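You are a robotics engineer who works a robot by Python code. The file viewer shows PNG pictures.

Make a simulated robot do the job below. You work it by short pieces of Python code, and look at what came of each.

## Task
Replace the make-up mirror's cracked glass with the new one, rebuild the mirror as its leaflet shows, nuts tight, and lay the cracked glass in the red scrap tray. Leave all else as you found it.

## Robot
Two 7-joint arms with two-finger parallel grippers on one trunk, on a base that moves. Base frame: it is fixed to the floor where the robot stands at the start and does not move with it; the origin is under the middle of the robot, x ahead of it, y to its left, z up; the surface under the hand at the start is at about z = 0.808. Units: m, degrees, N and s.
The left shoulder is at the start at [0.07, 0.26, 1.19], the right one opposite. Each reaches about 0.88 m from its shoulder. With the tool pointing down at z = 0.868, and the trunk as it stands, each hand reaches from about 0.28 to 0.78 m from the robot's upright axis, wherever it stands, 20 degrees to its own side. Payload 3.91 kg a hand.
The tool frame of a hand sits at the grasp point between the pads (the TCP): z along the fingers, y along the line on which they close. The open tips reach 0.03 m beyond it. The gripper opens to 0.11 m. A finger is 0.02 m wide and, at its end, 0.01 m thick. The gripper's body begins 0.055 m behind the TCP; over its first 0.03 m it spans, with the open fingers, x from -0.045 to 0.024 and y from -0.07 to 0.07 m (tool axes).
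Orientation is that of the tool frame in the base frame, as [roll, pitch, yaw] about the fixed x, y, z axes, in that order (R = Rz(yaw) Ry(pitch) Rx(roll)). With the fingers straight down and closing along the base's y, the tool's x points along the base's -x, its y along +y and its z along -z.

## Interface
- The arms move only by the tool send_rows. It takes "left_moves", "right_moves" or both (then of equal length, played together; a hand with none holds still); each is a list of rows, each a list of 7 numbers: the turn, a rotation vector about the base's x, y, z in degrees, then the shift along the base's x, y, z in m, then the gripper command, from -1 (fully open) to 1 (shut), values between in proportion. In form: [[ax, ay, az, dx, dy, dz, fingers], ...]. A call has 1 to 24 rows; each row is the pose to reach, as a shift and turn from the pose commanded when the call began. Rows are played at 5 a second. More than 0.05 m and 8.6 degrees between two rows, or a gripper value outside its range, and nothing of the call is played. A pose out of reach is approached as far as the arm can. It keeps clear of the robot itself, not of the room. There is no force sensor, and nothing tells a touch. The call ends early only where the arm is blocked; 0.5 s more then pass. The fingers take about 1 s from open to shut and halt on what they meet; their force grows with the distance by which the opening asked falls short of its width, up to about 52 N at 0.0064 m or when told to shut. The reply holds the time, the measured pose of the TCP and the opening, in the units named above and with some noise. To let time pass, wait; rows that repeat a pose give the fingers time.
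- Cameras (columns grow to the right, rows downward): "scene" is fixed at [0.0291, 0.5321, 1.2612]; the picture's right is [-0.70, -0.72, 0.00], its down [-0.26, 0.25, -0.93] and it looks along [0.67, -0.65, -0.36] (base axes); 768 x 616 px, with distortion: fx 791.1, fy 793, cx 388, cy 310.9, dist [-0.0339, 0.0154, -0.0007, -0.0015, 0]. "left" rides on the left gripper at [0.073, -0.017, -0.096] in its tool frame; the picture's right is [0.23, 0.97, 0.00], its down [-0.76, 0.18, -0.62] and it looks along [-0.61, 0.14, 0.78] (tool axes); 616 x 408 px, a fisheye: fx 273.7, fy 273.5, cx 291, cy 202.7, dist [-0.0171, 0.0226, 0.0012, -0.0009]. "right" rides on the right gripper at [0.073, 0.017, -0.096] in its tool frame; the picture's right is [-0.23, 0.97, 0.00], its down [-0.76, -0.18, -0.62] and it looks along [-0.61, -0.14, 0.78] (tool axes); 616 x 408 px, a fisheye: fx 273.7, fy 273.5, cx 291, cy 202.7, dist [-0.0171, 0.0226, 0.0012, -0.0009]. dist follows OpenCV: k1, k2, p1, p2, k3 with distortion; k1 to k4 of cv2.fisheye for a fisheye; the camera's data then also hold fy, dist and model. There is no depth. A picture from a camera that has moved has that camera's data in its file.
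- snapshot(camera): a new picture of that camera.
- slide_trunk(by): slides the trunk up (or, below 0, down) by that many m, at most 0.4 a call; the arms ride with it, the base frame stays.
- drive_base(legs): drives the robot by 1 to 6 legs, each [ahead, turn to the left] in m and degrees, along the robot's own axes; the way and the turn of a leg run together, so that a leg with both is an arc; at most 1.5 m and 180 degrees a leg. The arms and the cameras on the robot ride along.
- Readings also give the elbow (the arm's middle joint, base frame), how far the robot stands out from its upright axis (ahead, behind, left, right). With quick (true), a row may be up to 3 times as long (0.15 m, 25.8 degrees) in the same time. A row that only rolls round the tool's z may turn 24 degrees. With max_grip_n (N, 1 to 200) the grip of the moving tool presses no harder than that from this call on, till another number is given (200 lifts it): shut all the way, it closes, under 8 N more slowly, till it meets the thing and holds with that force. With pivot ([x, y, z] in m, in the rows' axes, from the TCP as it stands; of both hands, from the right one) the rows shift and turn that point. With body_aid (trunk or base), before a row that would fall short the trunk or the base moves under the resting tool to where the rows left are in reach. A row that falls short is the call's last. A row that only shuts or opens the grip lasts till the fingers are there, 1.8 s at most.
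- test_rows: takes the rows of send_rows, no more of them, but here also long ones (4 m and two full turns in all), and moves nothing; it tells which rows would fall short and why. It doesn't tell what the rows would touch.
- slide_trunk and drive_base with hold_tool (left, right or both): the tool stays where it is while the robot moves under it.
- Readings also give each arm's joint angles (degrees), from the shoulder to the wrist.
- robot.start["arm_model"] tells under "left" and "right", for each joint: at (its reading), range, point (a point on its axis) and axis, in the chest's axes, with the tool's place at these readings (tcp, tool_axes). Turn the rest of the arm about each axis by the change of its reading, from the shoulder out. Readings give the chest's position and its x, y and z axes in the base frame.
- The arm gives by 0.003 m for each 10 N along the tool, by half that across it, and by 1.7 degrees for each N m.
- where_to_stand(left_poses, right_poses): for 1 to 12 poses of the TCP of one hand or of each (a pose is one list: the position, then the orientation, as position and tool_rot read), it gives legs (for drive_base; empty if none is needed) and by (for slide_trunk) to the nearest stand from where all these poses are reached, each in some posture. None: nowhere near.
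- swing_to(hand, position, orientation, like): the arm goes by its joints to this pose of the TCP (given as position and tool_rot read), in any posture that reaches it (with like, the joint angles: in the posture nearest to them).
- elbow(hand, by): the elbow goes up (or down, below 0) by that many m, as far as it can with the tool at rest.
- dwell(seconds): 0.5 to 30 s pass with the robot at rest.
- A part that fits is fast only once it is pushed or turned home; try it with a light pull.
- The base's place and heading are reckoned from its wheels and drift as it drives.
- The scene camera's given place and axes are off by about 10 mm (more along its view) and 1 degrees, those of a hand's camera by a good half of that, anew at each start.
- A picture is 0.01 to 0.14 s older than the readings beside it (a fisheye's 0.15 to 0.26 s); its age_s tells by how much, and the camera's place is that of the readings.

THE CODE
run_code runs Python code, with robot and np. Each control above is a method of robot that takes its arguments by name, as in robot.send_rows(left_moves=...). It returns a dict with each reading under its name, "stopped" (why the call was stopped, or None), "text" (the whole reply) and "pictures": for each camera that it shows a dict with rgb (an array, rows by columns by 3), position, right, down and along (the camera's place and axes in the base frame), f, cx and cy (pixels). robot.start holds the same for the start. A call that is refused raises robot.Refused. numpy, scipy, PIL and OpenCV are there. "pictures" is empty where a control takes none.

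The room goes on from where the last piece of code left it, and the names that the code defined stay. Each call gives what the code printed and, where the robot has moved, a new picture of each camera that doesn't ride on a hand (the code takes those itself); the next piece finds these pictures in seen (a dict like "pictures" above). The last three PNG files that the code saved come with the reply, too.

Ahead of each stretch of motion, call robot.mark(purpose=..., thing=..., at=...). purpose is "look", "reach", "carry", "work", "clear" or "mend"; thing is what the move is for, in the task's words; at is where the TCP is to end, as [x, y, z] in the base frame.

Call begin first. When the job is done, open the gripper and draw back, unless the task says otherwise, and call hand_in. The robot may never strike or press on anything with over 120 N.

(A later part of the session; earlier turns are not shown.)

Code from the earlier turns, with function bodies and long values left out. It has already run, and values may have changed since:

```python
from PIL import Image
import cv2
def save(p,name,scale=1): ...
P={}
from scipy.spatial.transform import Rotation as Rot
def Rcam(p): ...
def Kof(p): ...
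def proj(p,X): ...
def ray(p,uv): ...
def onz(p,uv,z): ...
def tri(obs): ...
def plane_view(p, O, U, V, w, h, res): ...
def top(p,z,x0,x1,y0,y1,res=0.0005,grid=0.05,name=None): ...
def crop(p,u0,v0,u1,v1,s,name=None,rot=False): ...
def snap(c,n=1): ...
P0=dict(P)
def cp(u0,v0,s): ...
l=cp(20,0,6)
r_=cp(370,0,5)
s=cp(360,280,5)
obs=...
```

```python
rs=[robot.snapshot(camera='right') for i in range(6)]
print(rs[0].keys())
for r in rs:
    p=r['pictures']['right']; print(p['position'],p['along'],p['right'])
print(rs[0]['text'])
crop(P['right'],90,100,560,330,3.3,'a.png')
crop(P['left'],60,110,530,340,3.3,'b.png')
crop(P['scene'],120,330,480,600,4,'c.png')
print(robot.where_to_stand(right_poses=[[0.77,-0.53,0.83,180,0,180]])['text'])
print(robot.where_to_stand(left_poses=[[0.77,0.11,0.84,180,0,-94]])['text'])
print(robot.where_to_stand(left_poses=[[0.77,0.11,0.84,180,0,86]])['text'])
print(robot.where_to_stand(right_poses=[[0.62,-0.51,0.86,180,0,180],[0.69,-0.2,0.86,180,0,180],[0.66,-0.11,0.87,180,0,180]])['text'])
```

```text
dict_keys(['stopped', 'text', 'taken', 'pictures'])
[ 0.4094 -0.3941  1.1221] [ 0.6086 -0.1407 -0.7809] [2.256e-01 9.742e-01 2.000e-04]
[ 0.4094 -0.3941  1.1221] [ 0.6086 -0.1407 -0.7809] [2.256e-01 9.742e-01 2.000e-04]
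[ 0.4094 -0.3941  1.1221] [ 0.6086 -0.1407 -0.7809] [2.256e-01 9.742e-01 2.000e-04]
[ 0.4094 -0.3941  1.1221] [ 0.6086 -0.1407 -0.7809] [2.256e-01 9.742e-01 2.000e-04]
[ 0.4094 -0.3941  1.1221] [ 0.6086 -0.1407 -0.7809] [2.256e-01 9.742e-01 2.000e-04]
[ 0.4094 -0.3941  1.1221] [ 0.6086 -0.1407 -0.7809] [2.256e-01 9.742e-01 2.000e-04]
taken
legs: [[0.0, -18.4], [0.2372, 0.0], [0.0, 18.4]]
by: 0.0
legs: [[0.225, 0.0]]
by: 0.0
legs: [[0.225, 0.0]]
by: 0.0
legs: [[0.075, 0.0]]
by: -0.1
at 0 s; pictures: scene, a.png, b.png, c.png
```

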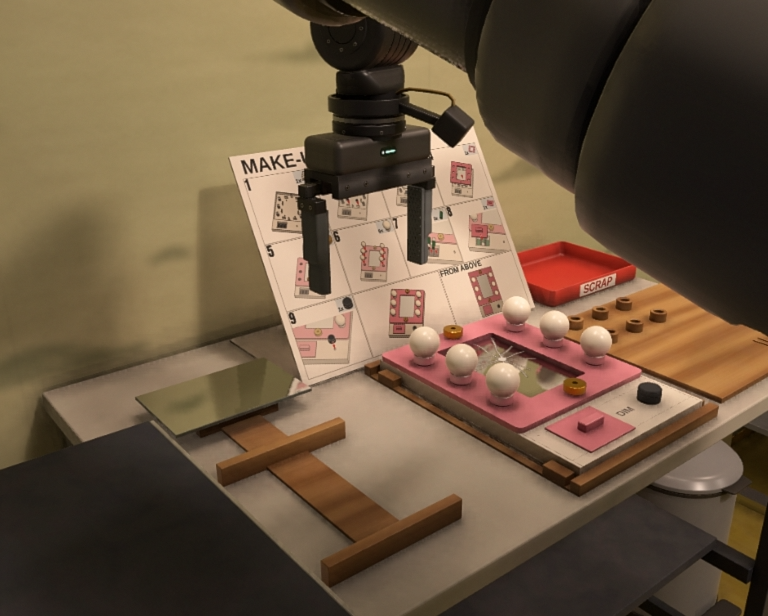

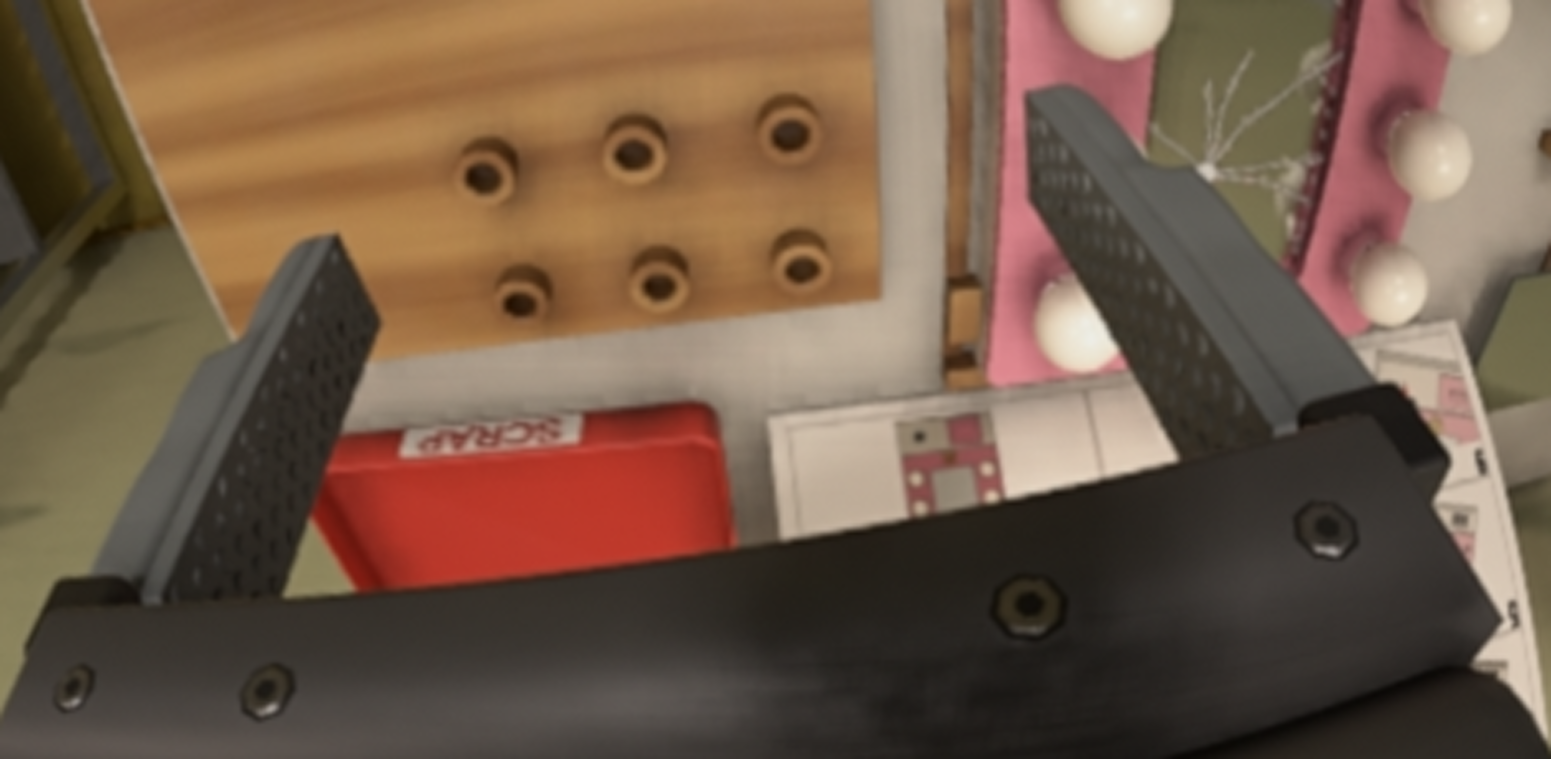

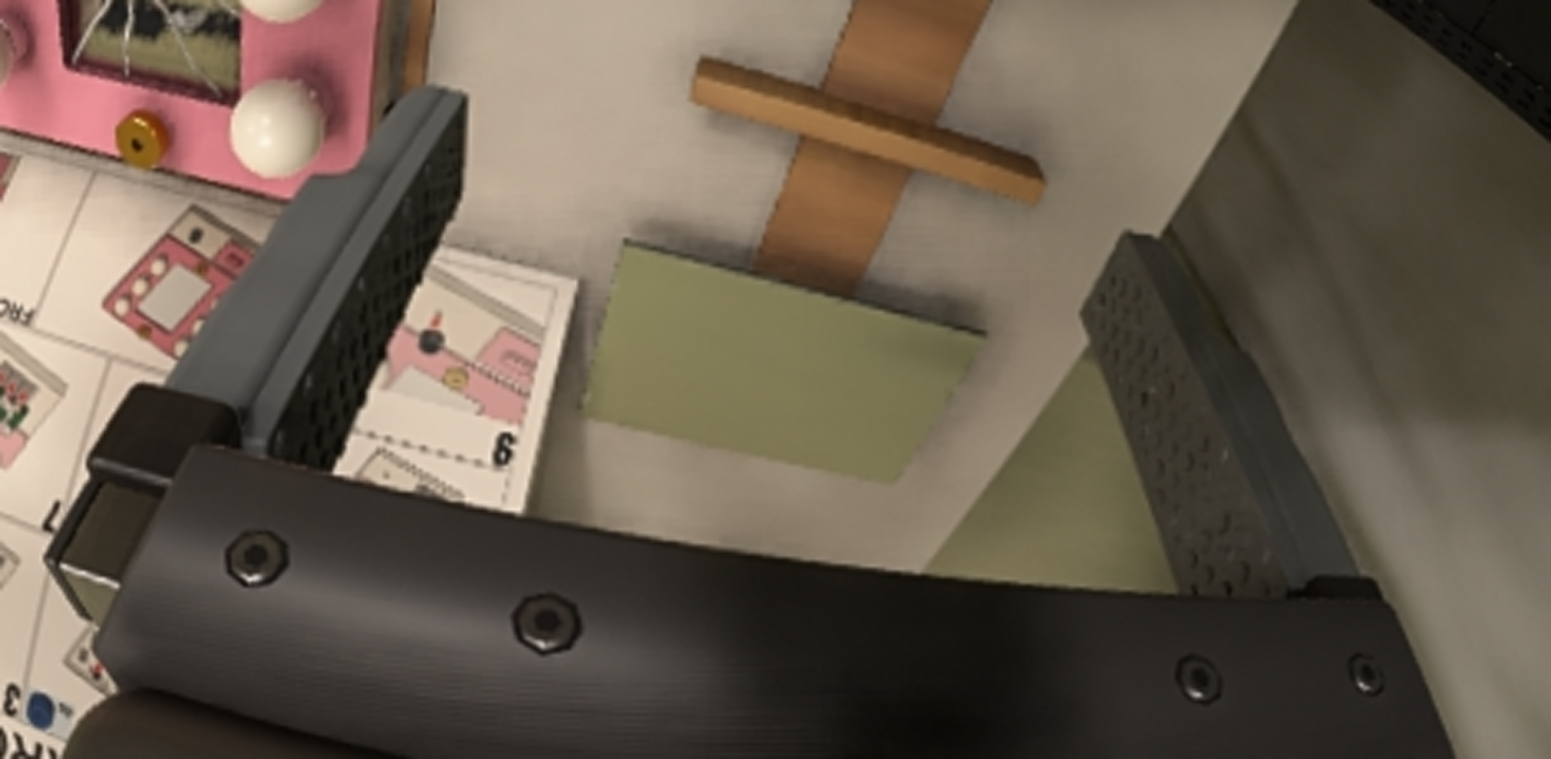

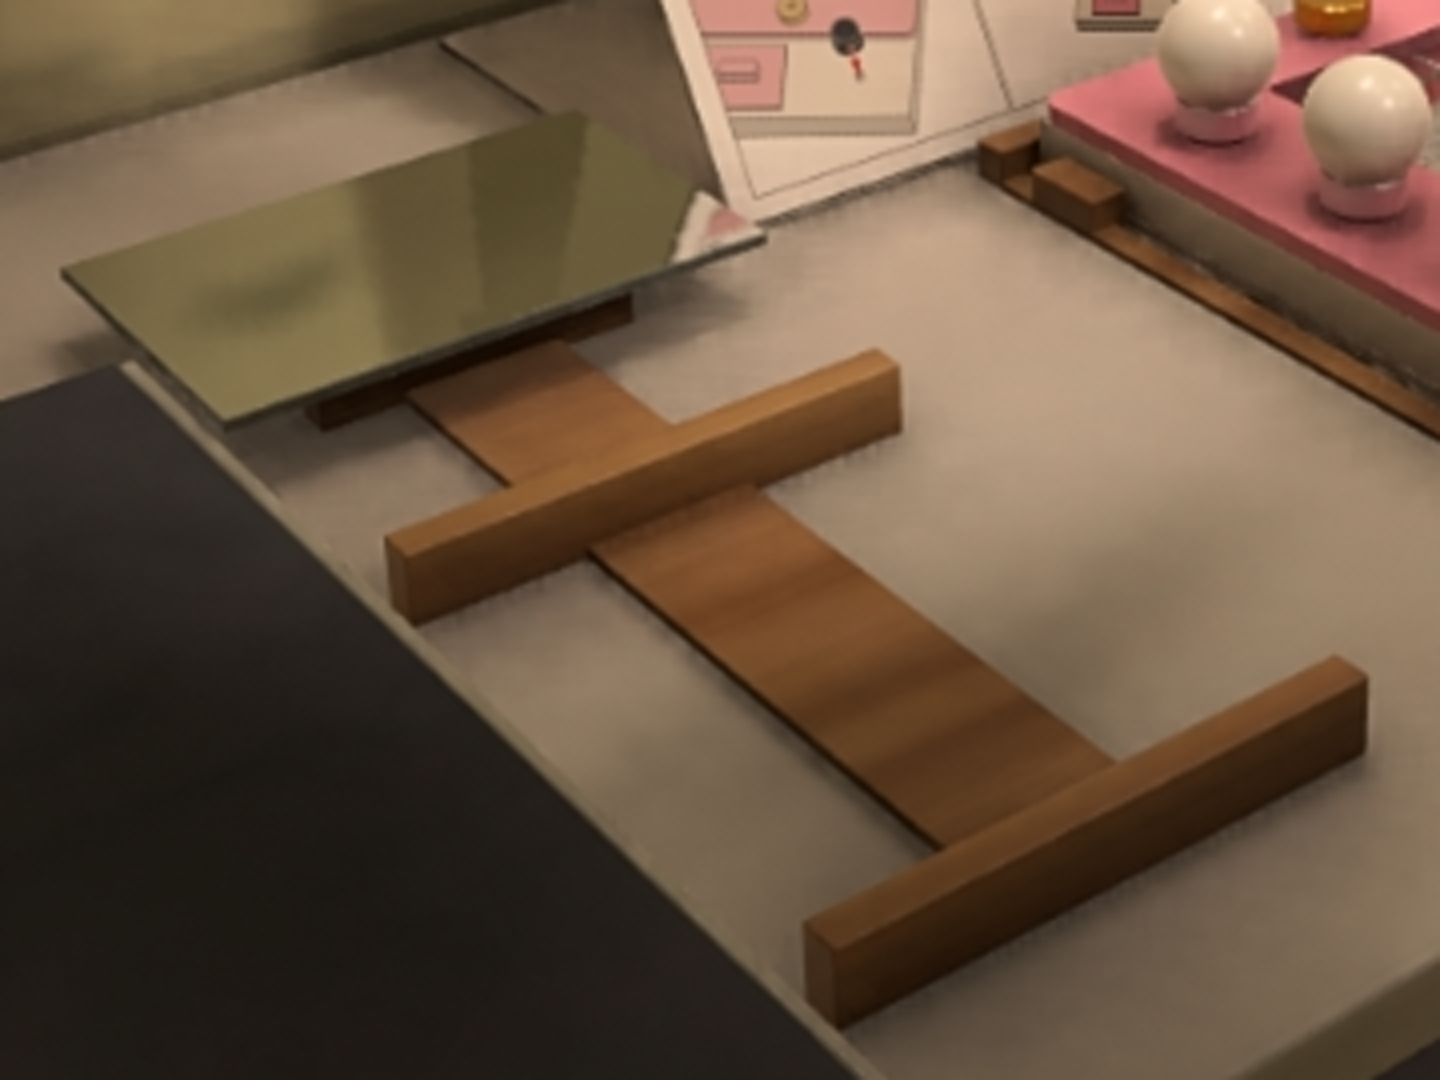

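```python
from scipy.optimize import least_squares
AM=robot.start['arm_model']
def fk(h,q):
    m=AM[h]; R=np.eye(3); t=np.zeros(3); pts=[]
    for i in range(7):
        a=np.array(m['axis'][i]);a/=np.linalg.norm(a);p=np.array(m['point'][i])
        pts.append(R@p+t)
        Ri=Rot.from_rotvec(a*np.radians(q[i]-m['at'][i])).as_matrix()
        t=R@(p-Ri@p)+t; R=R@Ri
    return R@np.array(m['tcp'])+t, R@np.array(m['tool_axes']).T, pts
def RPY(e): return Rot.from_euler('xyz',e,degrees=True).as_matrix()
def ik(h,pos,R,chest=(0,0,1.19),q0=None,tries=6,margin=2):
    m=AM[h];lo=np.array(m['range'])[:,0]+margin;hi=np.array(m['range'])[:,1]-margin
    best=None;rng=np.random.default_rng(0)
    for k in range(tries):
        s=np.clip(np.array(q0 if q0 is not None else m['at'],float),lo+.1,hi-.1) if k==0 else lo+(hi-lo)*rng.random(7)
        def f(q):
            p,Rq,_=fk(h,q); return np.r_[(p+np.array(chest)-pos)*1000,np.degrees(Rot.from_matrix(Rq@R.T).as_rotvec())*3,(q-s)*0.001]
        r=least_squares(f,s,bounds=(lo,hi),max_nfev=60)
        e=np.linalg.norm(r.fun[:6])
        if best is None or e<best[0]: best=(e,r.x)
        if e<0.3: break
    return round(best[0],1),best[1].round(0)
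for cz in [1.19,1.09,1.0]:
  print('chest',cz)
  for h,pos,yaw in [('right',[0.69,-0.2,0.86],180),('right',[0.66,-0.11,0.87],180),('right',[0.62,-0.51,0.86],180),('right',[0.77,-0.53,0.83],180),('left',[0.77,0.11,0.84],180),('left',[0.69,-0.2,0.86],180),('left',[0.59,-0.19,0.84],180)]:
    print(h,pos,ik(h,np.array(pos),RPY([180,0,yaw]),chest=(0,0,cz),tries=3))
# finger corners
rc=cp(90,100,3.3);lc=cp(60,110,3.3)
FING={'right':[([0.01,-0.055,0.03],rc(335,236)),([-0.01,-0.055,0.03],rc(381,322)),([0.01,0.055,0.03],rc(1027,93)),([-0.01,0.055,0.03],rc(1029,195))],
'left':[([0.01,-0.055,0.03],lc(466,95)),([-0.01,-0.055,0.03],lc(462,197)),([0.01,0.055,0.03],lc(1126,232)),([-0.01,0.055,0.03],lc(1081,317))]}
for h in FING:
    T=np.array(robot.start[h+'_position']);R=RPY(robot.start[h+'_tool_rot'])
    print(h,'cam in tool',R.T@(P[h]['position']-T),(Rcam(P[h])@R).round(4))
    for X,uv in FING[h]: print(X,np.round(uv,1),proj(P[h],T+R@np.array(X)).round(1))
```

```text
chest 1.19
right [0.69, -0.2, 0.86] (np.float64(0.0), array([  95.,    1., -141.,   42.,  -54.,   39.,  142.]))
right [0.66, -0.11, 0.87] (np.float64(0.0), array([  94.,   -3., -127.,   46.,  -65.,   28.,  144.]))
right [0.62, -0.51, 0.86] (np.float64(5.0), array([  83.,   22., -118.,    4.,  -82.,   30.,   75.]))
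right [0.77, -0.53, 0.83] (np.float64(65.7), array([  82.,   22., -145.,   13.,  -36.,   44.,  118.]))
left [0.77, 0.11, 0.84] (np.float64(45.8), array([  85.,  -10., -145.,   18.,  -45.,   42.,  146.]))
left [0.69, -0.2, 0.86] (np.float64(96.1), array([ 67., -21., -42.,  29., -53., -51.,  98.]))
left [0.59, -0.19, 0.84] (np.float64(59.1), array([ 80., -21., -92.,  41., -67.,  -8., 149.]))
chest 1.09
right [0.69, -0.2, 0.86] (np.float64(0.0), array([ 106.,    2., -142.,   49.,  -58.,   45.,  142.]))
right [0.66, -0.11, 0.87] (np.float64(0.0), array([ 108.,   -3., -134.,   55.,  -62.,   40.,  151.]))
right [0.62, -0.51, 0.86] (np.float64(0.0), array([ 104.,   37., -124.,   47.,  -78.,   26.,  100.]))
right [0.77, -0.53, 0.83] (np.float64(60.6), array([  92.,   22., -145.,   17.,  -48.,   46.,  111.]))
left [0.77, 0.11, 0.84] (np.float64(40.1), array([  95.,  -10., -145.,   22.,  -52.,   49.,  144.]))
left [0.69, -0.2, 0.86] (np.float64(92.9), array([ 100.,  -21., -123.,   41.,  -43.,   28.,  170.]))
left [0.59, -0.19, 0.84] (np.float64(55.3), array([  96.,  -21., -104.,   48.,  -66.,   13.,  164.]))
chest 1.0
right [0.69, -0.2, 0.86] (np.float64(0.0), array([ 112.,   -1., -144.,   42.,  -68.,   54.,  133.]))
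right [0.66, -0.11, 0.87] (np.float64(0.0), array([ 117.,   -6., -139.,   53.,  -62.,   52.,  150.]))
right [0.62, -0.51, 0.86] (np.float64(20.6), array([126.,  12., 145.,  72.,  31.,  48., 170.]))
right [0.77, -0.53, 0.83] (np.float64(64.3), array([ 101.,   22., -145.,   19.,  -56.,   46.,  105.]))
left [0.77, 0.11, 0.84] (np.float64(42.7), array([ 104.,  -10., -145.,   26.,  -55.,   53.,  143.]))
left [0.69, -0.2, 0.86] (np.float64(93.6), array([ 109.,  -21., -122.,   41.,  -46.,   35.,  170.]))
left [0.59, -0.19, 0.84] (np.float64(55.9), array([ 109.,  -21., -109.,   52.,  -64.,   27.,  170.]))
right cam in tool [ 0.0716  0.0165 -0.0947] [[-2.256e-01  9.742e-01 -2.000e-04]
 [-7.608e-01 -1.763e-01 -6.246e-01]
 [-6.086e-01 -1.407e-01  7.809e-01]]
[0.01, -0.055, 0.03] [191.2 171.2] [[191.1 169.7]]
[-0.01, -0.055, 0.03] [205.1 197.2] [[204.8 197.3]]
[0.01, 0.055, 0.03] [400.9 127.8] [[391.7 128.7]]
[-0.01, 0.055, 0.03] [401.5 158.7] [[392.9 161.5]]
left cam in tool [ 0.0715 -0.0162 -0.0953] [[ 0.2282  0.9736  0.    ]
 [-0.7609  0.1784 -0.6239]
 [-0.6074  0.1423  0.7815]]
[0.01, -0.055, 0.03] [200.9 138.4] [[189.8 128. ]]
[-0.01, -0.055, 0.03] [199.7 169.3] [[188.5 160.8]]
[0.01, 0.055, 0.03] [400.9 180. ] [[389.8 169.4]]
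[-0.01, 0.055, 0.03] [387.2 205.7] [[376.1 196.9]]
at 0 s; pictures: none, as the robot has not moved
```

```python
IM={}   # name -> dict(cam, p)
OB=[]   # (image, point, uv, sigma)
for c in P0: IM[c+'0']=dict(cam=c,p=P0[c],grp=0)
for k,o in obs.items():
    for c,uv in o.items(): OB.append((c+'0',k,uv,0.5 if k!='R3' else 0.8))
s2=cp(120,330,4); s3=cp(220,120,4.5)
more={'gFL':dict(scene=s2(61,270),left=lc(897,484)),'gFR':dict(scene=s2(582,110),left=lc(582,410)),
'gNR':dict(scene=s2(765,234),left=lc(625,242),right=r_(895,922)),'gNL':dict(scene=s2(226,420),left=lc(986,335)),
'rkFR':dict(scene=s2(879,348),left=lc(692,103)),'rkFL':dict(scene=s2(386,539),left=lc(1036,204)),
'rkFRb':dict(scene=s2(901,430),left=lc(700,58)),
'H11':dict(right=rc(790,134),scene=s(1258,260)),'H12':dict(right=rc(634,155),scene=s(1376,208)),'H13':dict(right=rc(484,177),scene=s(1494,158)),
'H21':dict(right=rc(802,267),scene=s(1080,192),left=l(12,600)),'H22':dict(right=rc(660,287),scene=s(1203,146)),'H23':dict(right=rc(522,301),scene=s(1323,100)),
'lfL':dict(left=lc(578,281),right=rc(1455,322)),'lfR':dict(scene=s(875,137),right=rc(769,417),left=l(60,857)),
'brd':dict(right=rc(880,297),left=l(136,692)),
}
for k,o in more.items():
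    for c,uv in o.items(): OB.append((c+'0',k,uv,0.7))
MOUNT={}
for h in ['left','right']:
    T=np.array(robot.start[h+'_position']);R=RPY(robot.start[h+'_tool_rot'])
    MOUNT[h]=dict(P0[h]); MOUNT[h]['position']=R.T@(P0[h]['position']-T)
    M=Rcam(P0[h])@R; MOUNT[h]['right'],MOUNT[h]['down'],MOUNT[h]['along']=M
def corr(p,c):
    q=dict(p);R=Rcam(p);U,_,Vt=np.linalg.svd(R);R=U@Vt
    q['position']=p['position']+R.T@c[:3]
    R2=Rot.from_rotvec(c[3:]).as_matrix()@R
    q['right'],q['down'],q['along']=R2
    return q
KN=[('scene0',[0.5574+0.01,0.0548-0.055,1.0393-0.03],s3(843,634),1.0),('scene0',[0.5574-0.01,0.0548-0.055,1.0393-0.03],s3(912,651),1.0)]
CAL={c:np.zeros(6) for c in ['left','right','scene']}
PT={}
def BA(verbose=True,fsig=0.8):
    global PT
    cams=['left','right','scene']; ims=[i for i in IM if IM[i]['cam']!='scene']
    cnt={}
    for i,k,uv,sg in OB: cnt.setdefault(k,[]).append((i,uv))
    pts=[k for k in cnt if len(cnt[k])>1]
    X0=[PT[k] if k in PT else tri([(corr(IM[i]['p'],CAL[IM[i]['cam']]),uv) for i,uv in cnt[k]])[0] for k in pts]
    x0=np.r_[np.concatenate([CAL[c] for c in cams]),np.zeros(6*len(ims)),np.ravel(X0)]
    pi={k:j for j,k in enumerate(pts)}
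    by={i:[(pi[k],uv,sg) for i2,k,uv,sg in OB if i2==i and k in pi] for i in IM}
    def un(x):
        C={c:x[6*j:6*j+6] for j,c in enumerate(cams)}
        D={i:x[18+6*j:24+6*j] for j,i in enumerate(ims)}
        return C,D,x[18+6*len(ims):].reshape(-1,3)
    def f(x):
        C,D,X=un(x);res=[]
        for i in IM:
            q=corr(IM[i]['p'],C[IM[i]['cam']]+D.get(i,0))
            if by[i]:
                idx=[b[0] for b in by[i]];uv=np.array([b[1] for b in by[i]]);sg=np.array([b[2] for b in by[i]])
                res.append(((proj(q,X[idx])-uv)/sg[:,None]).ravel())
            for i2,Xk,uv,sg in KN:
                if i2==i: res.append((proj(q,Xk)[0]-uv)/sg)
        for h in FING:
            q=corr(MOUNT[h],C[h]); res.append(((proj(q,[a for a,b in FING[h]])-np.array([b for a,b in FING[h]]))/fsig).ravel())
        for c in cams:
            sg=np.r_[[0.004]*3,[0.008]*3]*(2.2 if c=='scene' else 1); res.append(C[c]/sg)
        for i in ims: res.append(D[i]/np.r_[[0.0003]*3,[0.001]*3])
        return np.concatenate(res)
    r=least_squares(f,x0,x_scale=0.001,loss='soft_l1',f_scale=2)
    C,D,X=un(r.x)
    for c in cams: CAL[c]=C[c]
    for i in IM: IM[i]['q']=corr(IM[i]['p'],C[IM[i]['cam']]+D.get(i,0))
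    PT.update({k:X[j] for k,j in pi.items()})
    cov=np.linalg.inv(r.jac.T@r.jac);sd=np.sqrt(np.diag(cov))
    if verbose:
        print('rms',np.sqrt(np.mean(r.fun**2)))
        for j,c in enumerate(cams): print(c,(C[c][:3]*1000).round(1),np.degrees(C[c][3:]).round(2),'sd',(sd[6*j:6*j+3]*1000).round(1),np.degrees(sd[6*j+3:6*j+6]).round(2))
        S=sd[18+6*len(ims):].reshape(-1,3)
        for k,j in pi.items():
            e=max(np.linalg.norm(proj(IM[i]['q'],X[j])[0]-uv) for i,uv in cnt[k])
            if verbose==True or k in verbose: print(k,X[j].round(4),(S[j]*1000).round(1),len(cnt[k]),'maxerr %.1f'%e)
        for h in FING: print(h,(proj(corr(MOUNT[h],C[h]),[a for a,b in FING[h]])-np.array([b for a,b in FING[h]])).round(1).tolist())
BA()
d=lambda a,b: np.linalg.norm(PT[a]-PT[b]).round(4)
print('glass',d('gFL','gFR'),d('gNL','gNR'),d('gFL','gNL'),d('gFR','gNR'),'win',d('wRN','wLN'),d('wRF','wLF'),d('wRN','wRF'),d('wLN','wLF'))
```

```text
rms 0.5650724768987139
left [-4.8 -6.2 -0.7] [0.37 0.69 0.13] sd [0.8 0.9 0.6] [0.35 0.25 0.15]
right [-1.8 -0.1  6.4] [-0.19  0.25 -0.13] sd [0.7 0.9 0.6] [0.33 0.22 0.14]
scene [ 2.3  2.3 20.4] [0.62 1.07 0.07] sd [2.9 4.3 3.3] [0.31 0.21 0.29]
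R1 [ 0.514  -0.273   0.8539] [1.1 1.  1.5] 3 maxerr 0.4
R2 [ 0.5801 -0.2785  0.8538] [1.6 2.2 2.1] 2 maxerr 0.2
R3 [ 0.6452 -0.2828  0.8548] [1.6 1.2 1.9] 3 maxerr 0.3
L1 [ 0.5272 -0.1093  0.8542] [1.1 1.  1.3] 3 maxerr 0.1
L2 [ 0.5929 -0.1143  0.8544] [1.2 1.  1.4] 3 maxerr 0.2
L3 [ 0.6588 -0.1199  0.8545] [1.4 1.  1.6] 3 maxerr 0.3
nutN [ 0.4847 -0.1885  0.8374] [1.1 1.1 1.3] 3 maxerr 0.5
nutF [ 0.6876 -0.2038  0.8386] [2.3 2.3 2.5] 2 maxerr 0.1
crack [ 0.6082 -0.2103  0.8185] [1.4 1.1 1.7] 3 maxerr 0.6
wRN [ 0.5034 -0.2387  0.8259] [1.2 1.1 1.5] 3 maxerr 0.3
wLN [ 0.5109 -0.1411  0.8263] [1.2 1.1 1.4] 3 maxerr 0.3
wRF [ 0.6616 -0.2521  0.8256] [2.3 2.6 2.6] 2 maxerr 0.6
wLF [ 0.6684 -0.1535  0.827 ] [2.  1.7 2.2] 2 maxerr 0.1
gFL [0.8282 0.1815 0.8229] [2.8 1.8 2.8] 2 maxerr 0.0
gFR [0.8103 0.0123 0.8243] [3.1 1.7 2.8] 2 maxerr 0.4
gNR [0.7055 0.021  0.823 ] [1.9 1.1 2.1] 3 maxerr 0.4
gNL [0.7197 0.1888 0.8229] [2.1 1.6 2.3] 2 maxerr 0.7
rkFR [0.6366 0.0363 0.8195] [1.7 1.2 1.9] 2 maxerr 0.5
rkFL [0.6489 0.185  0.8183] [1.8 1.4 2. ] 2 maxerr 0.1
rkFRb [0.6276 0.0362 0.7973] [1.8 1.3 2. ] 2 maxerr 0.0
H11 [ 0.5593 -0.3853  0.819 ] [1.8 1.2 2.5] 2 maxerr 0.7
H12 [ 0.556  -0.4428  0.8183] [1.9 1.4 2.9] 2 maxerr 0.2
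H13 [ 0.551  -0.4999  0.819 ] [2.1 1.9 3.4] 2 maxerr 0.0
H21 [ 0.6196 -0.3896  0.8191] [1.9 1.3 2.5] 3 maxerr 0.3
H22 [ 0.616  -0.4472  0.8188] [2.3 1.5 3. ] 2 maxerr 0.1
H23 [ 0.6098 -0.5038  0.8194] [2.6 2.1 3.5] 2 maxerr 0.3
lfL [0.7452 0.001  0.8055] [2.8 1.4 3.1] 2 maxerr 0.5
lfR [ 0.7123 -0.4169  0.8031] [2.6 1.6 3. ] 3 maxerr 0.6
brd [ 0.6527 -0.3577  0.8042] [2.2 1.3 2.7] 2 maxerr 0.1
right [[0.0, -1.5], [0.5, 1.2], [-0.4, -1.3], [-0.1, 2.1]]
left [[0.7, -0.8], [0.2, 0.7], [-0.2, -0.7], [-0.8, 0.1]]
glass 0.1701 0.1685 0.1087 0.1052 win 0.0978 0.0988 0.1588 0.158
at 0 s; pictures: none, as the robot has not moved
```

```python
qs,ql,qr=IM['scene0']['q'],IM['left0']['q'],IM['right0']['q']
im=crop(P['left'],400,0,616,330,4); im=(255*(im/255.)**0.5).astype(np.uint8); Image.fromarray(im).save('a.png')
im=crop(P['scene'],380,380,768,616,3.5); im=(255*(im/255.)**0.6).astype(np.uint8); Image.fromarray(im).save('b.png')
top(qs,0.823,0.66,0.88,-0.03,0.23,0.00025,grid=0.02,name='c.png')
for z in [0.2,0.3,0.4,0.5]: print(z,onz(qs,[(715,542),(640,498),(445,615),(766,600)],z).round(2).tolist())
for z in [0.85,0.9,0.95,1.0,1.05]: print(z,onz(qs,[(152,422),(350,615),(0,470)],z).round(2).tolist())
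print(onz(ql,[(493,32),(340,283)],0.797),onz(qr,[(92,31)],0.797),onz(qs,[(43,395),(500,560),(760,395)],0.797))
```

```text
0.2 [[0.55, -0.88, 0.2], [0.74, -0.9, 0.2], [0.8, -0.32, 0.2], [0.4, -0.79, 0.2]]
0.3 [[0.5, -0.75, 0.3], [0.67, -0.77, 0.3], [0.72, -0.24, 0.3], [0.37, -0.66, 0.3]]
0.4 [[0.45, -0.61, 0.4], [0.61, -0.63, 0.4], [0.65, -0.16, 0.4], [0.33, -0.54, 0.4]]
0.5 [[0.4, -0.48, 0.5], [0.54, -0.5, 0.5], [0.58, -0.08, 0.5], [0.3, -0.41, 0.5]]
0.85 [[0.72, 0.21, 0.85], [0.37, 0.24, 0.85], [0.73, 0.36, 0.85]]
0.9 [[0.63, 0.25, 0.9], [0.33, 0.28, 0.9], [0.65, 0.38, 0.9]]
0.95 [[0.55, 0.29, 0.95], [0.29, 0.31, 0.95], [0.56, 0.4, 0.95]]
1.0 [[0.46, 0.33, 1.0], [0.25, 0.35, 1.0], [0.47, 0.42, 1.0]]
1.05 [[0.38, 0.37, 1.05], [0.21, 0.38, 1.05], [0.39, 0.44, 1.05]]
[[0.40133867 0.28469776 0.797     ]
 [0.94103704 0.24295031 0.797     ]] [[ 0.33036943 -0.63808158  0.797     ]] [[ 0.95929576  0.24118179  0.797     ]
 [ 0.37868436  0.07121995  0.797     ]
 [ 0.35112579 -0.39223101  0.797     ]]
at 0 s; pictures: a.png, b.png, c.png
```

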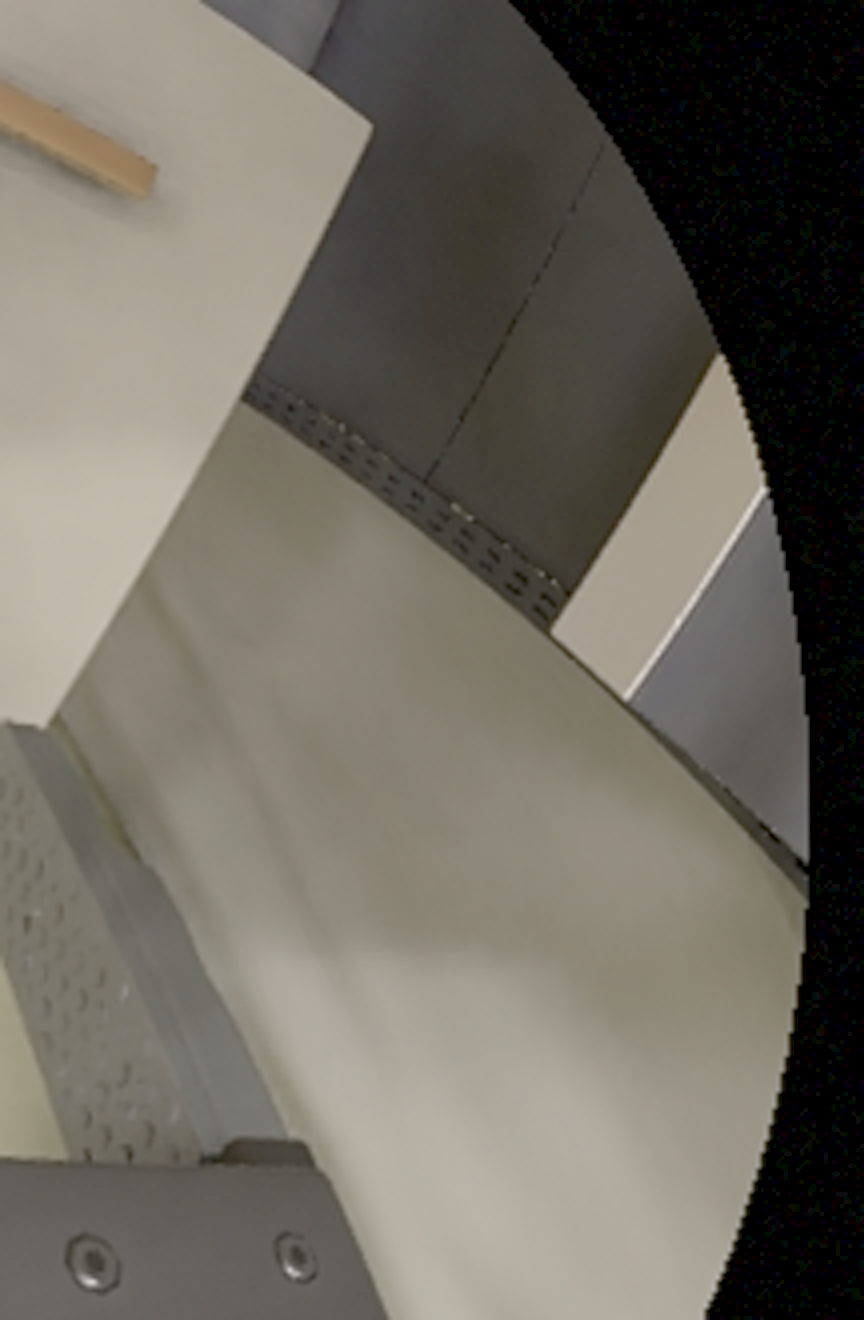

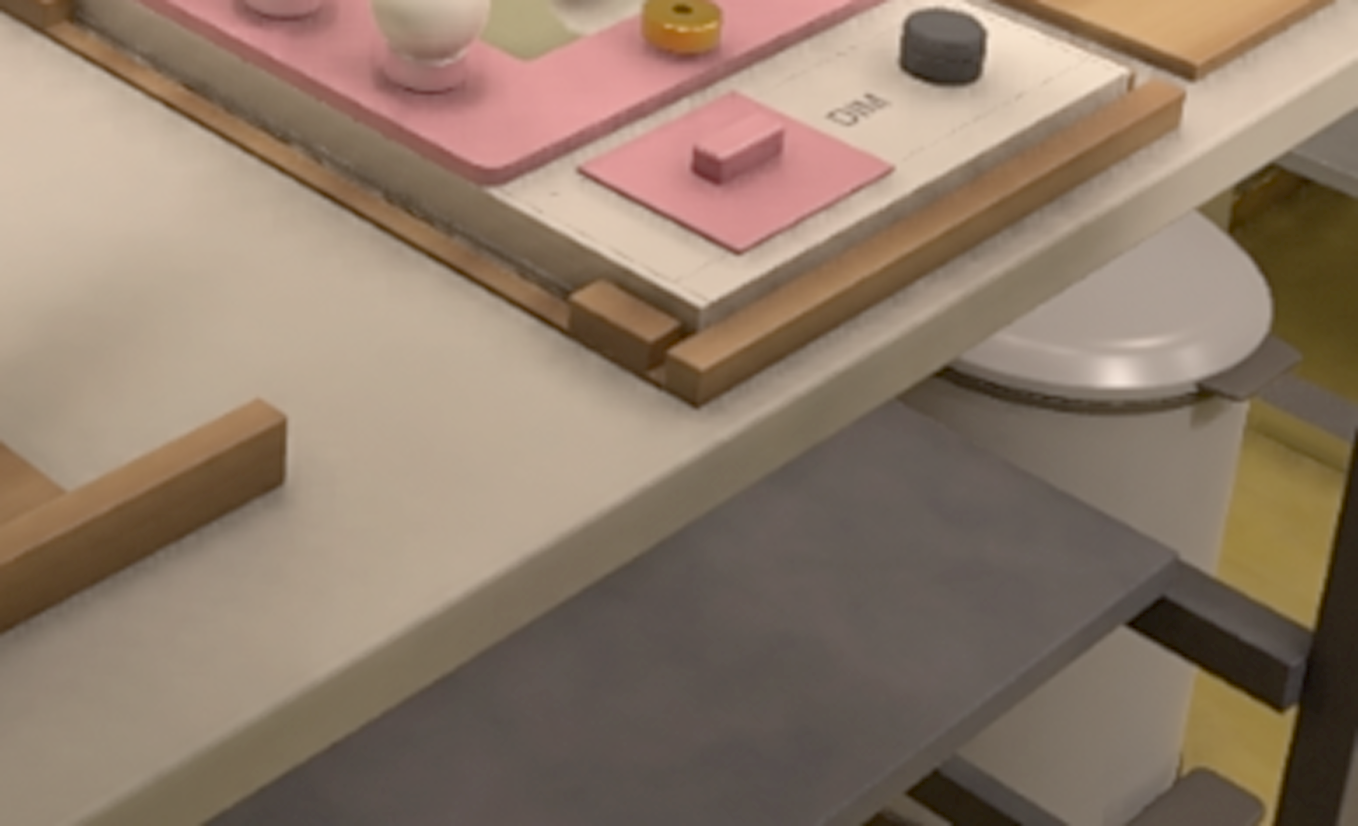

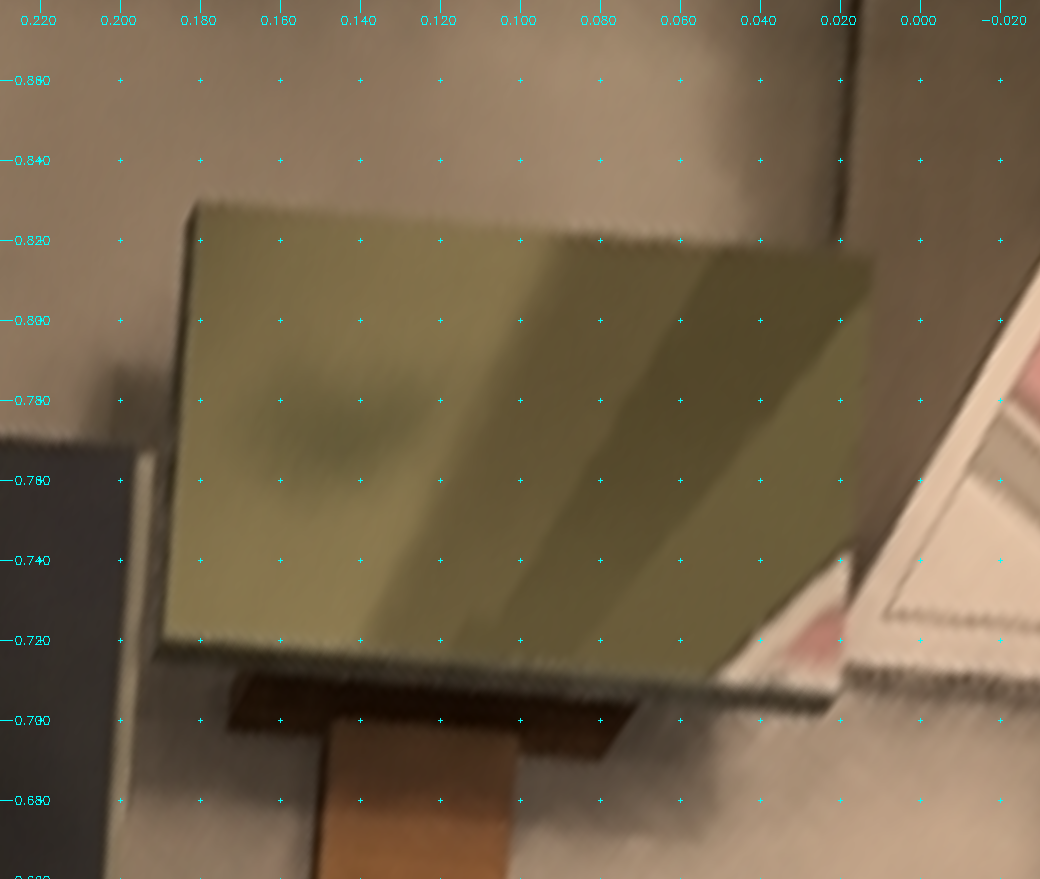

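```python
print('cabinet corner',tri([(qs,(152,422)),(ql,(557,176))]),tri([(qs,(156,420)),(ql,(556,174))]))
def reach(h,pos,yaw,st,q0=None,tries=2):
    bx,by,th,cz=st; Rb=RPY([0,0,th])
    p=Rb.T@(np.array(pos)-[bx,by,0]); R=Rb.T@RPY([180,0,yaw])
    return ik(h,p,R,chest=(0,0,cz),tries=tries,q0=q0)
import time
T={'R':[('right',[0.659,-0.12,0.87],180),('right',[0.688,-0.204,0.86],180),('right',[0.485,-0.188,0.86],180),('right',[0.551,-0.50,0.87],180),('right',[0.61,-0.504,0.87],180),('right',[0.785,-0.52,0.83],180),('right',[0.769,0.101,0.84],265),('right',[0.54,0.035,0.85],180)],
'L':[('left',[0.769,0.101,0.84],85),('left',[0.769,0.101,0.84],265),('left',[0.586,-0.196,0.84],175),('left',[0.59,-0.113,0.85],175)]}
t=time.time()
for st in [(0.1,0,0,1.19),(0.12,0,0,1.13),(0.15,0,0,1.19),(0.12,0.01,12,1.19),(0.12,0.02,20,1.19),(0.12,-0.01,-10,1.19)]:
    print(st,[[float(reach(*a,st)[0]) for a in T[k]] for k in T],round(time.time()-t,1))
```

```text
cabinet corner (array([0.51349498, 0.30658372, 0.97181996]), [0.001, 0.001]) (array([0.51268671, 0.30338193, 0.97195662]), [0.0003, 0.0003])
(0.1, 0, 0, 1.19) [[0.0, 0.0, 35.0, 0.0, 0.0, 17.5, 47.9, 31.3], [0.0, 0.0, 38.2, 0.0]] 1.6
(0.12, 0, 0, 1.13) [[0.0, 0.0, 52.8, 0.0, 0.0, 5.4, 36.2, 50.2], [0.0, 17.0, 34.3, 6.4]] 3.2
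(0.15, 0, 0, 1.19) [[0.0, 0.0, 50.1, 0.0, 0.0, 0.0, 29.3, 54.1], [0.0, 28.4, 33.0, 11.8]] 4.7
(0.12, 0.01, 12, 1.19) [[80.2, 60.2, 21.1, 0.0, 0.0, 24.7, 0.0, 131.0], [19.4, 3.9, 88.8, 44.8]] 6.2
(0.12, 0.02, 20, 1.19) [[61.3, 40.4, 30.7, 0.0, 0.0, 5.6, 0.0, 96.0], [55.4, 53.4, 125.7, 81.5]] 7.8
(0.12, -0.01, -10, 1.19) [[0.0, 0.0, 29.2, 0.0, 0.0, 28.1, 83.9, 17.3], [0.0, 38.6, 4.7, 22.7]] 9.4
at 0 s; pictures: none, as the robot has not moved
```

```python
def _prep(h):
    m=AM[h];A=np.array(m['axis'],float);A/=np.linalg.norm(A,axis=1)[:,None]
    return A,np.array(m['point'],float),np.array(m['at'],float),np.array(m['tcp']),np.array(m['tool_axes']).T,np.array(m['range'],float)
ARM={h:_prep(h) for h in ['left','right']}
def skew(a): return np.array([[0,-a[2],a[1]],[a[2],0,-a[0]],[-a[1],a[0],0]])
def fkb(h,Q):
    A,Pp,at,tcp,Rt,_=ARM[h];n=len(Q);R=np.tile(np.eye(3),(n,1,1));t=np.zeros((n,3));ax=[];pt=[]
    for i in range(7):
        ax.append(R@A[i]);pt.append(R@Pp[i]+t)
        th=np.radians(Q[:,i]-at[i]);K=skew(A[i])
        Ri=np.eye(3)+np.sin(th)[:,None,None]*K+(1-np.cos(th))[:,None,None]*(K@K)
        t=np.einsum('nij,nj->ni',R,Pp[i]-Ri@Pp[i])+t;R=R@Ri
    return R@tcp+t,R@Rt,np.stack(ax,1),np.stack(pt,1)
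def ikb(h,pos,R,Q0=None,n=60,margin=3,free7=True,it=60):
    rg=ARM[h][5];lo=rg[:,0]+margin;hi=rg[:,1]-margin
    if free7: lo=lo.copy();hi=hi.copy();lo[6]=-720;hi[6]=720
    Q=Q0.copy() if Q0 is not None else rg[:,0]+(rg[:,1]-rg[:,0])*np.random.default_rng(1).random((n,7))
    for k in range(it):
        p,Rq,ax,pt=fkb(h,Q)
        e=np.c_[pos-p,0.25*Rot.from_matrix(R@Rq.transpose(0,2,1)).as_rotvec()]
        J=np.concatenate([np.cross(ax,p[:,None]-pt),0.25*ax],2).transpose(0,2,1)
        W=np.ones((len(Q),7))
        for rep in range(2):
            Jw=J*W[:,None,:]
            dq=np.degrees(np.einsum('nji,nj->ni',Jw,np.linalg.solve(Jw@Jw.transpose(0,2,1)+1e-4*np.eye(6),e[...,None])[...,0]))
            W=np.where(((Q>=hi-1e-6)&(dq>0))|((Q<=lo+1e-6)&(dq<0)),0,W)
        dq*=np.minimum(1,25/np.maximum(np.abs(dq).max(1),1e-9))[:,None]
        Q=np.clip(Q+dq,lo,hi)
    p,Rq,ax,pt=fkb(h,Q)
    err=np.linalg.norm(np.c_[pos-p,0.25*Rot.from_matrix(R@Rq.transpose(0,2,1)).as_rotvec()],axis=1)*1000
    return err,Q,pt
def reach(h,pos,yaw,st,R=None,full=False):
    bx,by,th,cz=st; Rb=RPY([0,0,th])
    p=Rb.T@(np.array(pos)-[bx,by,cz]); R=Rb.T@(RPY([180,0,yaw]) if R is None else R)
    err,Q,pt=ikb(h,p,R)
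    if full: return err,Q,pt
    return int(round(err.min()))
t=time.time()
for st in [(0,0,0,1.19),(0,0,0,1.1),(0.06,0,0,1.12),(0.1,0,0,1.19),(0.1,0,0,1.1),(0.15,0,0,1.19),(0.15,0,0,1.1),(0.12,0.01,12,1.12),(0.12,-0.01,-10,1.12)]:
    print(st,[[reach(*a,st) for a in T[k]] for k in T],round(time.time()-t,1))
for pos in [[0.485,-0.188,0.86],[0.385,-0.188,0.86],[0.66,-0.12,0.87],[0.56,-0.12,0.87],[0.42,-0.11,0.87]]:
    err,Q,pt=reach('right',pos,180,(0,0,0,1.19),full=True)
    ok=err<1; print(pos,ok.sum()); 
    Qs=Q[ok];Qs[:,6]=(Qs[:,6]+180)%360-180
    idx=np.argsort(Qs[:,2]); print(Qs[idx][::max(1,ok.sum()//6)].round(0))
```

```text
(0, 0, 0, 1.19) [[0, 0, 0, 0, 0, 89, 120, 0], [43, 43, 99, 51]] 0.9
(0, 0, 0, 1.1) [[0, 0, 0, 0, 0, 73, 113, 0], [29, 30, 76, 28]] 1.8
(0.06, 0, 0, 1.12) [[0, 0, 0, 0, 0, 22, 75, 0], [0, 0, 58, 6]] 2.6
(0.1, 0, 0, 1.19) [[0, 0, 0, 0, 0, 0, 64, 0], [0, 0, 52, 0]] 3.5
(0.1, 0, 0, 1.1) [[0, 0, 0, 0, 0, 0, 57, 0], [0, 0, 49, 0]] 4.4
(0.15, 0, 0, 1.19) [[0, 0, 0, 0, 0, 0, 48, 0], [0, 0, 46, 0]] 5.2
(0.15, 0, 0, 1.1) [[0, 0, 14, 0, 0, 0, 36, 0], [0, 0, 44, 0]] 6.1
(0.12, 0.01, 12, 1.12) [[0, 0, 34, 0, 0, 0, 0, 0], [14, 14, 117, 59]] 7.0
(0.12, -0.01, -10, 1.12) [[0, 0, 0, 0, 0, 2, 130, 0], [0, 0, 0, 0]] 7.8
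[0.485, -0.188, 0.86] 14
[[ 112.   13. -144.  110.  -38.    6.  179.]
 [ 106.   20. -131.  109.  -52.    3.  175.]
 [ 103.   22. -126.  109.  -57.    2.  174.]
 [  98.   25. -116.  108.  -66.   -0.  171.]
 [  97.   25. -116.  108.  -67.   -1.  171.]
 [  91.   27. -106.  107.  -75.   -3.  169.]
 [  88.   27. -101.  106.  -79.   -5.  169.]]
[0.385, -0.188, 0.86] 15
[[ 113.   13. -144.  130.  -38.   -9. -169.]
 [ 107.   19. -133.  130.  -51.   -9. -169.]
 [ 106.   20. -131.  130.  -53.   -9. -169.]
 [  99.   24. -121.  130.  -64.  -10. -169.]
 [  97.   26. -117.  130.  -67.  -10. -169.]
 [  95.   26. -114.  130.  -70.  -10. -170.]
 [  91.   28. -108.  130.  -76.  -10. -170.]
 [  88.   29. -103.  129.  -80.  -10. -170.]]
[0.66, -0.12, 0.87] 16
[[ 101.   -4. -144.   56.  -45.   37.  160.]
 [ 100.   -4. -144.   56.  -45.   37.  160.]
 [  95.   -2. -128.   48.  -63.   29.  145.]
 [  93.   -2. -121.   44.  -70.   24.  139.]
 [  92.   -2. -117.   42.  -73.   21.  136.]
 [  89.   -2. -109.   37.  -78.   15.  131.]
 [  88.   -2. -105.   35.  -80.   12.  128.]
 [  63.  -13.  -31.   32.   81. -112.  -54.]]
[0.56, -0.12, 0.87] 14
[[ 110.    2. -144.   90.  -37.   20.  178.]
 [ 105.    6. -133.   88.  -49.   17.  172.]
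 [ 102.    9. -125.   87.  -58.   13.  168.]
 [  98.   11. -117.   85.  -65.   10.  164.]
 [  96.   12. -114.   85.  -68.    8.  163.]
 [  90.   14. -102.   82.  -78.    2.  159.]
 [  89.   14. -101.   82.  -79.    1.  158.]]
[0.42, -0.11, 0.87] 14
[[ 116.   -0. -144.  119.  -32.    1. -163.]
 [ 109.    7. -130.  119.  -49.   -0. -165.]
 [ 107.    8. -129.  119.  -51.   -1. -166.]
 [ 105.   10. -125.  119.  -55.   -1. -166.]
 [  98.   14. -114.  118.  -67.   -3. -168.]
 [  93.   16. -106.  117.  -75.   -5. -169.]
 [  91.   16. -103.  117.  -78.   -5. -170.]]
at 0 s; pictures: none, as the robot has not moved
```

```python
from scipy.spatial.transform import Slerp
CMD={h:dict(p=np.array(robot.start[h+'_position']),R=RPY(robot.start[h+'_tool_rot']),g=-1.0) for h in ['left','right']}
def DOWN(yaw): return RPY([180,0,yaw])
def gw(w): return float(np.clip(1-2*w/0.11,-1,1))
def mkrows(h,poses):
    c=CMD[h]
    return [[*np.degrees(Rot.from_matrix(R@c['R'].T).as_rotvec()).tolist(),*(np.array(p)-c['p']).tolist(),float(g)] for p,R,g in poses]
def line(a,b,step=0.04,dang=8.0,n=None,ease=False):
    (p0,R0,g0),(p1,R1,g1)=a,b
    rv=Rot.from_matrix(R1@R0.T).as_rotvec()
    if n is None: n=max(1,int(np.ceil(max(np.linalg.norm(np.array(p1)-p0)/step,np.degrees(np.linalg.norm(rv))/dang)-1e-9)))
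    out=[]
    for i in range(1,n+1):
        t=i/n
        out.append((np.array(p0)+(np.array(p1)-p0)*t,Rot.from_rotvec(rv*t).as_matrix()@R0,g0+(g1-g0)*t))
    return out
def cur(h): c=CMD[h]; return (c['p'].copy(),c['R'].copy(),c['g'])
for tgt in [[0.514,-0.273,0.87],[0.527,-0.11,0.87]]:
    r=robot.test_rows(right_moves=mkrows('right',line(cur('right'),(tgt,DOWN(225),-1))))
    print(r['text']); print()
r=robot.test_rows(left_moves=mkrows('left',line(cur('left'),([0.58,0.21,1.17],DOWN(90),-1))))
print(r)
# leaflet plane
ltl=s3(39,166); 
print('leaflet bottom',PT['lfL'],PT['lfR'])
u=PT['lfR']-PT['lfL'];u[2]=0;u/=np.linalg.norm(u);print(np.degrees(np.arctan2(u[1],u[0])))
# top-left corner: lies in vertical plane through lfL perpendicular to u
d=ray(qs,ltl)[0];t=((PT['lfL']-qs['position'])@u)/(d@u);TL=qs['position']+t*d;print('top left',TL)
v=TL-PT['lfL'];print('len',np.linalg.norm(v),'lean',np.degrees(np.arccos(v[2]/np.linalg.norm(v))))
```

```text
every row is in reach

right hand would fall short: row 4, 5, 6, 7, 8, 9 (row 4: the arm would meet the robot's body; short by 0.009 m and 1.0 degrees; another posture of the arm reaches the last pose; with body_aid the robot looks for a place from which the rows are in reach)

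{'stopped': None, 'text': 'every row is in reach', 'every row is in reach': '', 'pictures': {}}
leaflet bottom [0.74523025 0.00102326 0.80551988] [ 0.71230617 -0.41691466  0.8031021 ]
-94.50431270781186
top left [ 0.89755914 -0.01097682  1.06309744]
len 0.29949005720757865 lean 30.677375560310733
at 0 s; pictures: scene
```

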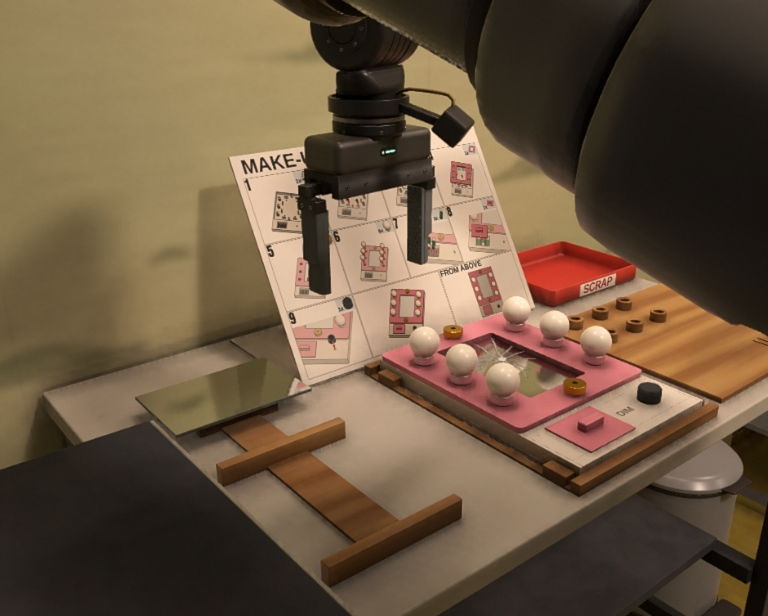

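```python
LAST={}
def report(r,hs):
    LAST.update({k:v for k,v in r.items() if k not in('pictures','text')})
    for h in hs:
        p=np.array(r[h+'_position']);R=RPY(r[h+'_tool_rot'])
        print(h,'t=%.1f'%r['time_s'],'pos',p.round(4),'err mm',((p-CMD[h]['p'])*1000).round(1),'rot err',np.degrees(Rot.from_matrix(R@CMD[h]['R'].T).as_rotvec()).round(2),'w',r[h+'_gripper_width'],'q',r[h+'_joint angles'],'STOP: '+str(r['stopped']) if r['stopped'] else '')
def go(h,poses,**kw):
    for i in range(0,len(poses),24):
        ch=poses[i:i+24]
        r=robot.send_rows(**{h+'_moves':mkrows(h,ch)},**kw)
        CMD[h]=dict(p=np.array(ch[-1][0],float),R=ch[-1][1],g=ch[-1][2])
        report(r,[h])
        if r['stopped']: print(r['text']); raise RuntimeError('stopped')
    return r
def shot(c,name,n=3):
    p=snap(c,n); IM[name]=dict(cam=c,p=p,q=corr(p,CAL[c]),rd=dict(LAST)); return IM[name]['q']
robot.mark(purpose='look',thing='leaflet',at=[0.58,0.21,1.17])
r=go('left',line(cur('left'),([0.58,0.21,1.17],DOWN(90),-1)))
print(r['text'])
q=shot('scene','scene1',6); ql1=shot('left','left1')
up=(TL-PT['lfL']);up/=np.linalg.norm(up)
im=plane_view(q,TL-0.005*u+0.005*up,u,-up,0.43,0.31,0.00028);Image.fromarray(im).save('a.png')
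save(ql1,'b.png',2)
```

```text
left t=3.0 pos [0.5801 0.2104 1.1694] err mm [ 0.1  0.4 -0.6] rot err [ 0.1 -0.1  0.1] w 0.11 q [136.1, 12.8, -133.8, 80.3, -68.5, 48.9, 59.1] 
time_s: 3.0
left_position: [0.5801, 0.2104, 1.1694]
left_tool_rot: [179.9, -0.1, 90.1]
left_gripper_width: 0.11
left_joint angles: [136.1, 12.8, -133.8, 80.3, -68.5, 48.9, 59.1]
left_elbow: [0.3421, 0.3206, 1.446]
right_position: [0.4813, -0.4106, 1.0272]
right_tool_rot: [-180.0, 0.0, -180.0]
right_gripper_width: 0.11
right_joint angles: [129.1, -9.4, 128.8, 110.5, 48.2, 26.2, 172.5]
right_elbow: [0.3741, -0.2233, 1.4114]
left joints allow a turn about the tool's z of: [240.0, -120.0]
trunk travel left (down, up): [-0.7, 0.24]
robot x, y, heading: [-0.0012, -0.0018, -0.0]
stands out: [0.649, 0.284, 0.403, 0.481]
chest position: [0.0021, -0.0003, 1.1897]
chest axes: [[1.0, 0.0, -0.0003], [0.0, 1.0, 0.0], [0.0003, 0.0, 1.0]]
at 3 s; pictures: scene, a.png, b.png
```

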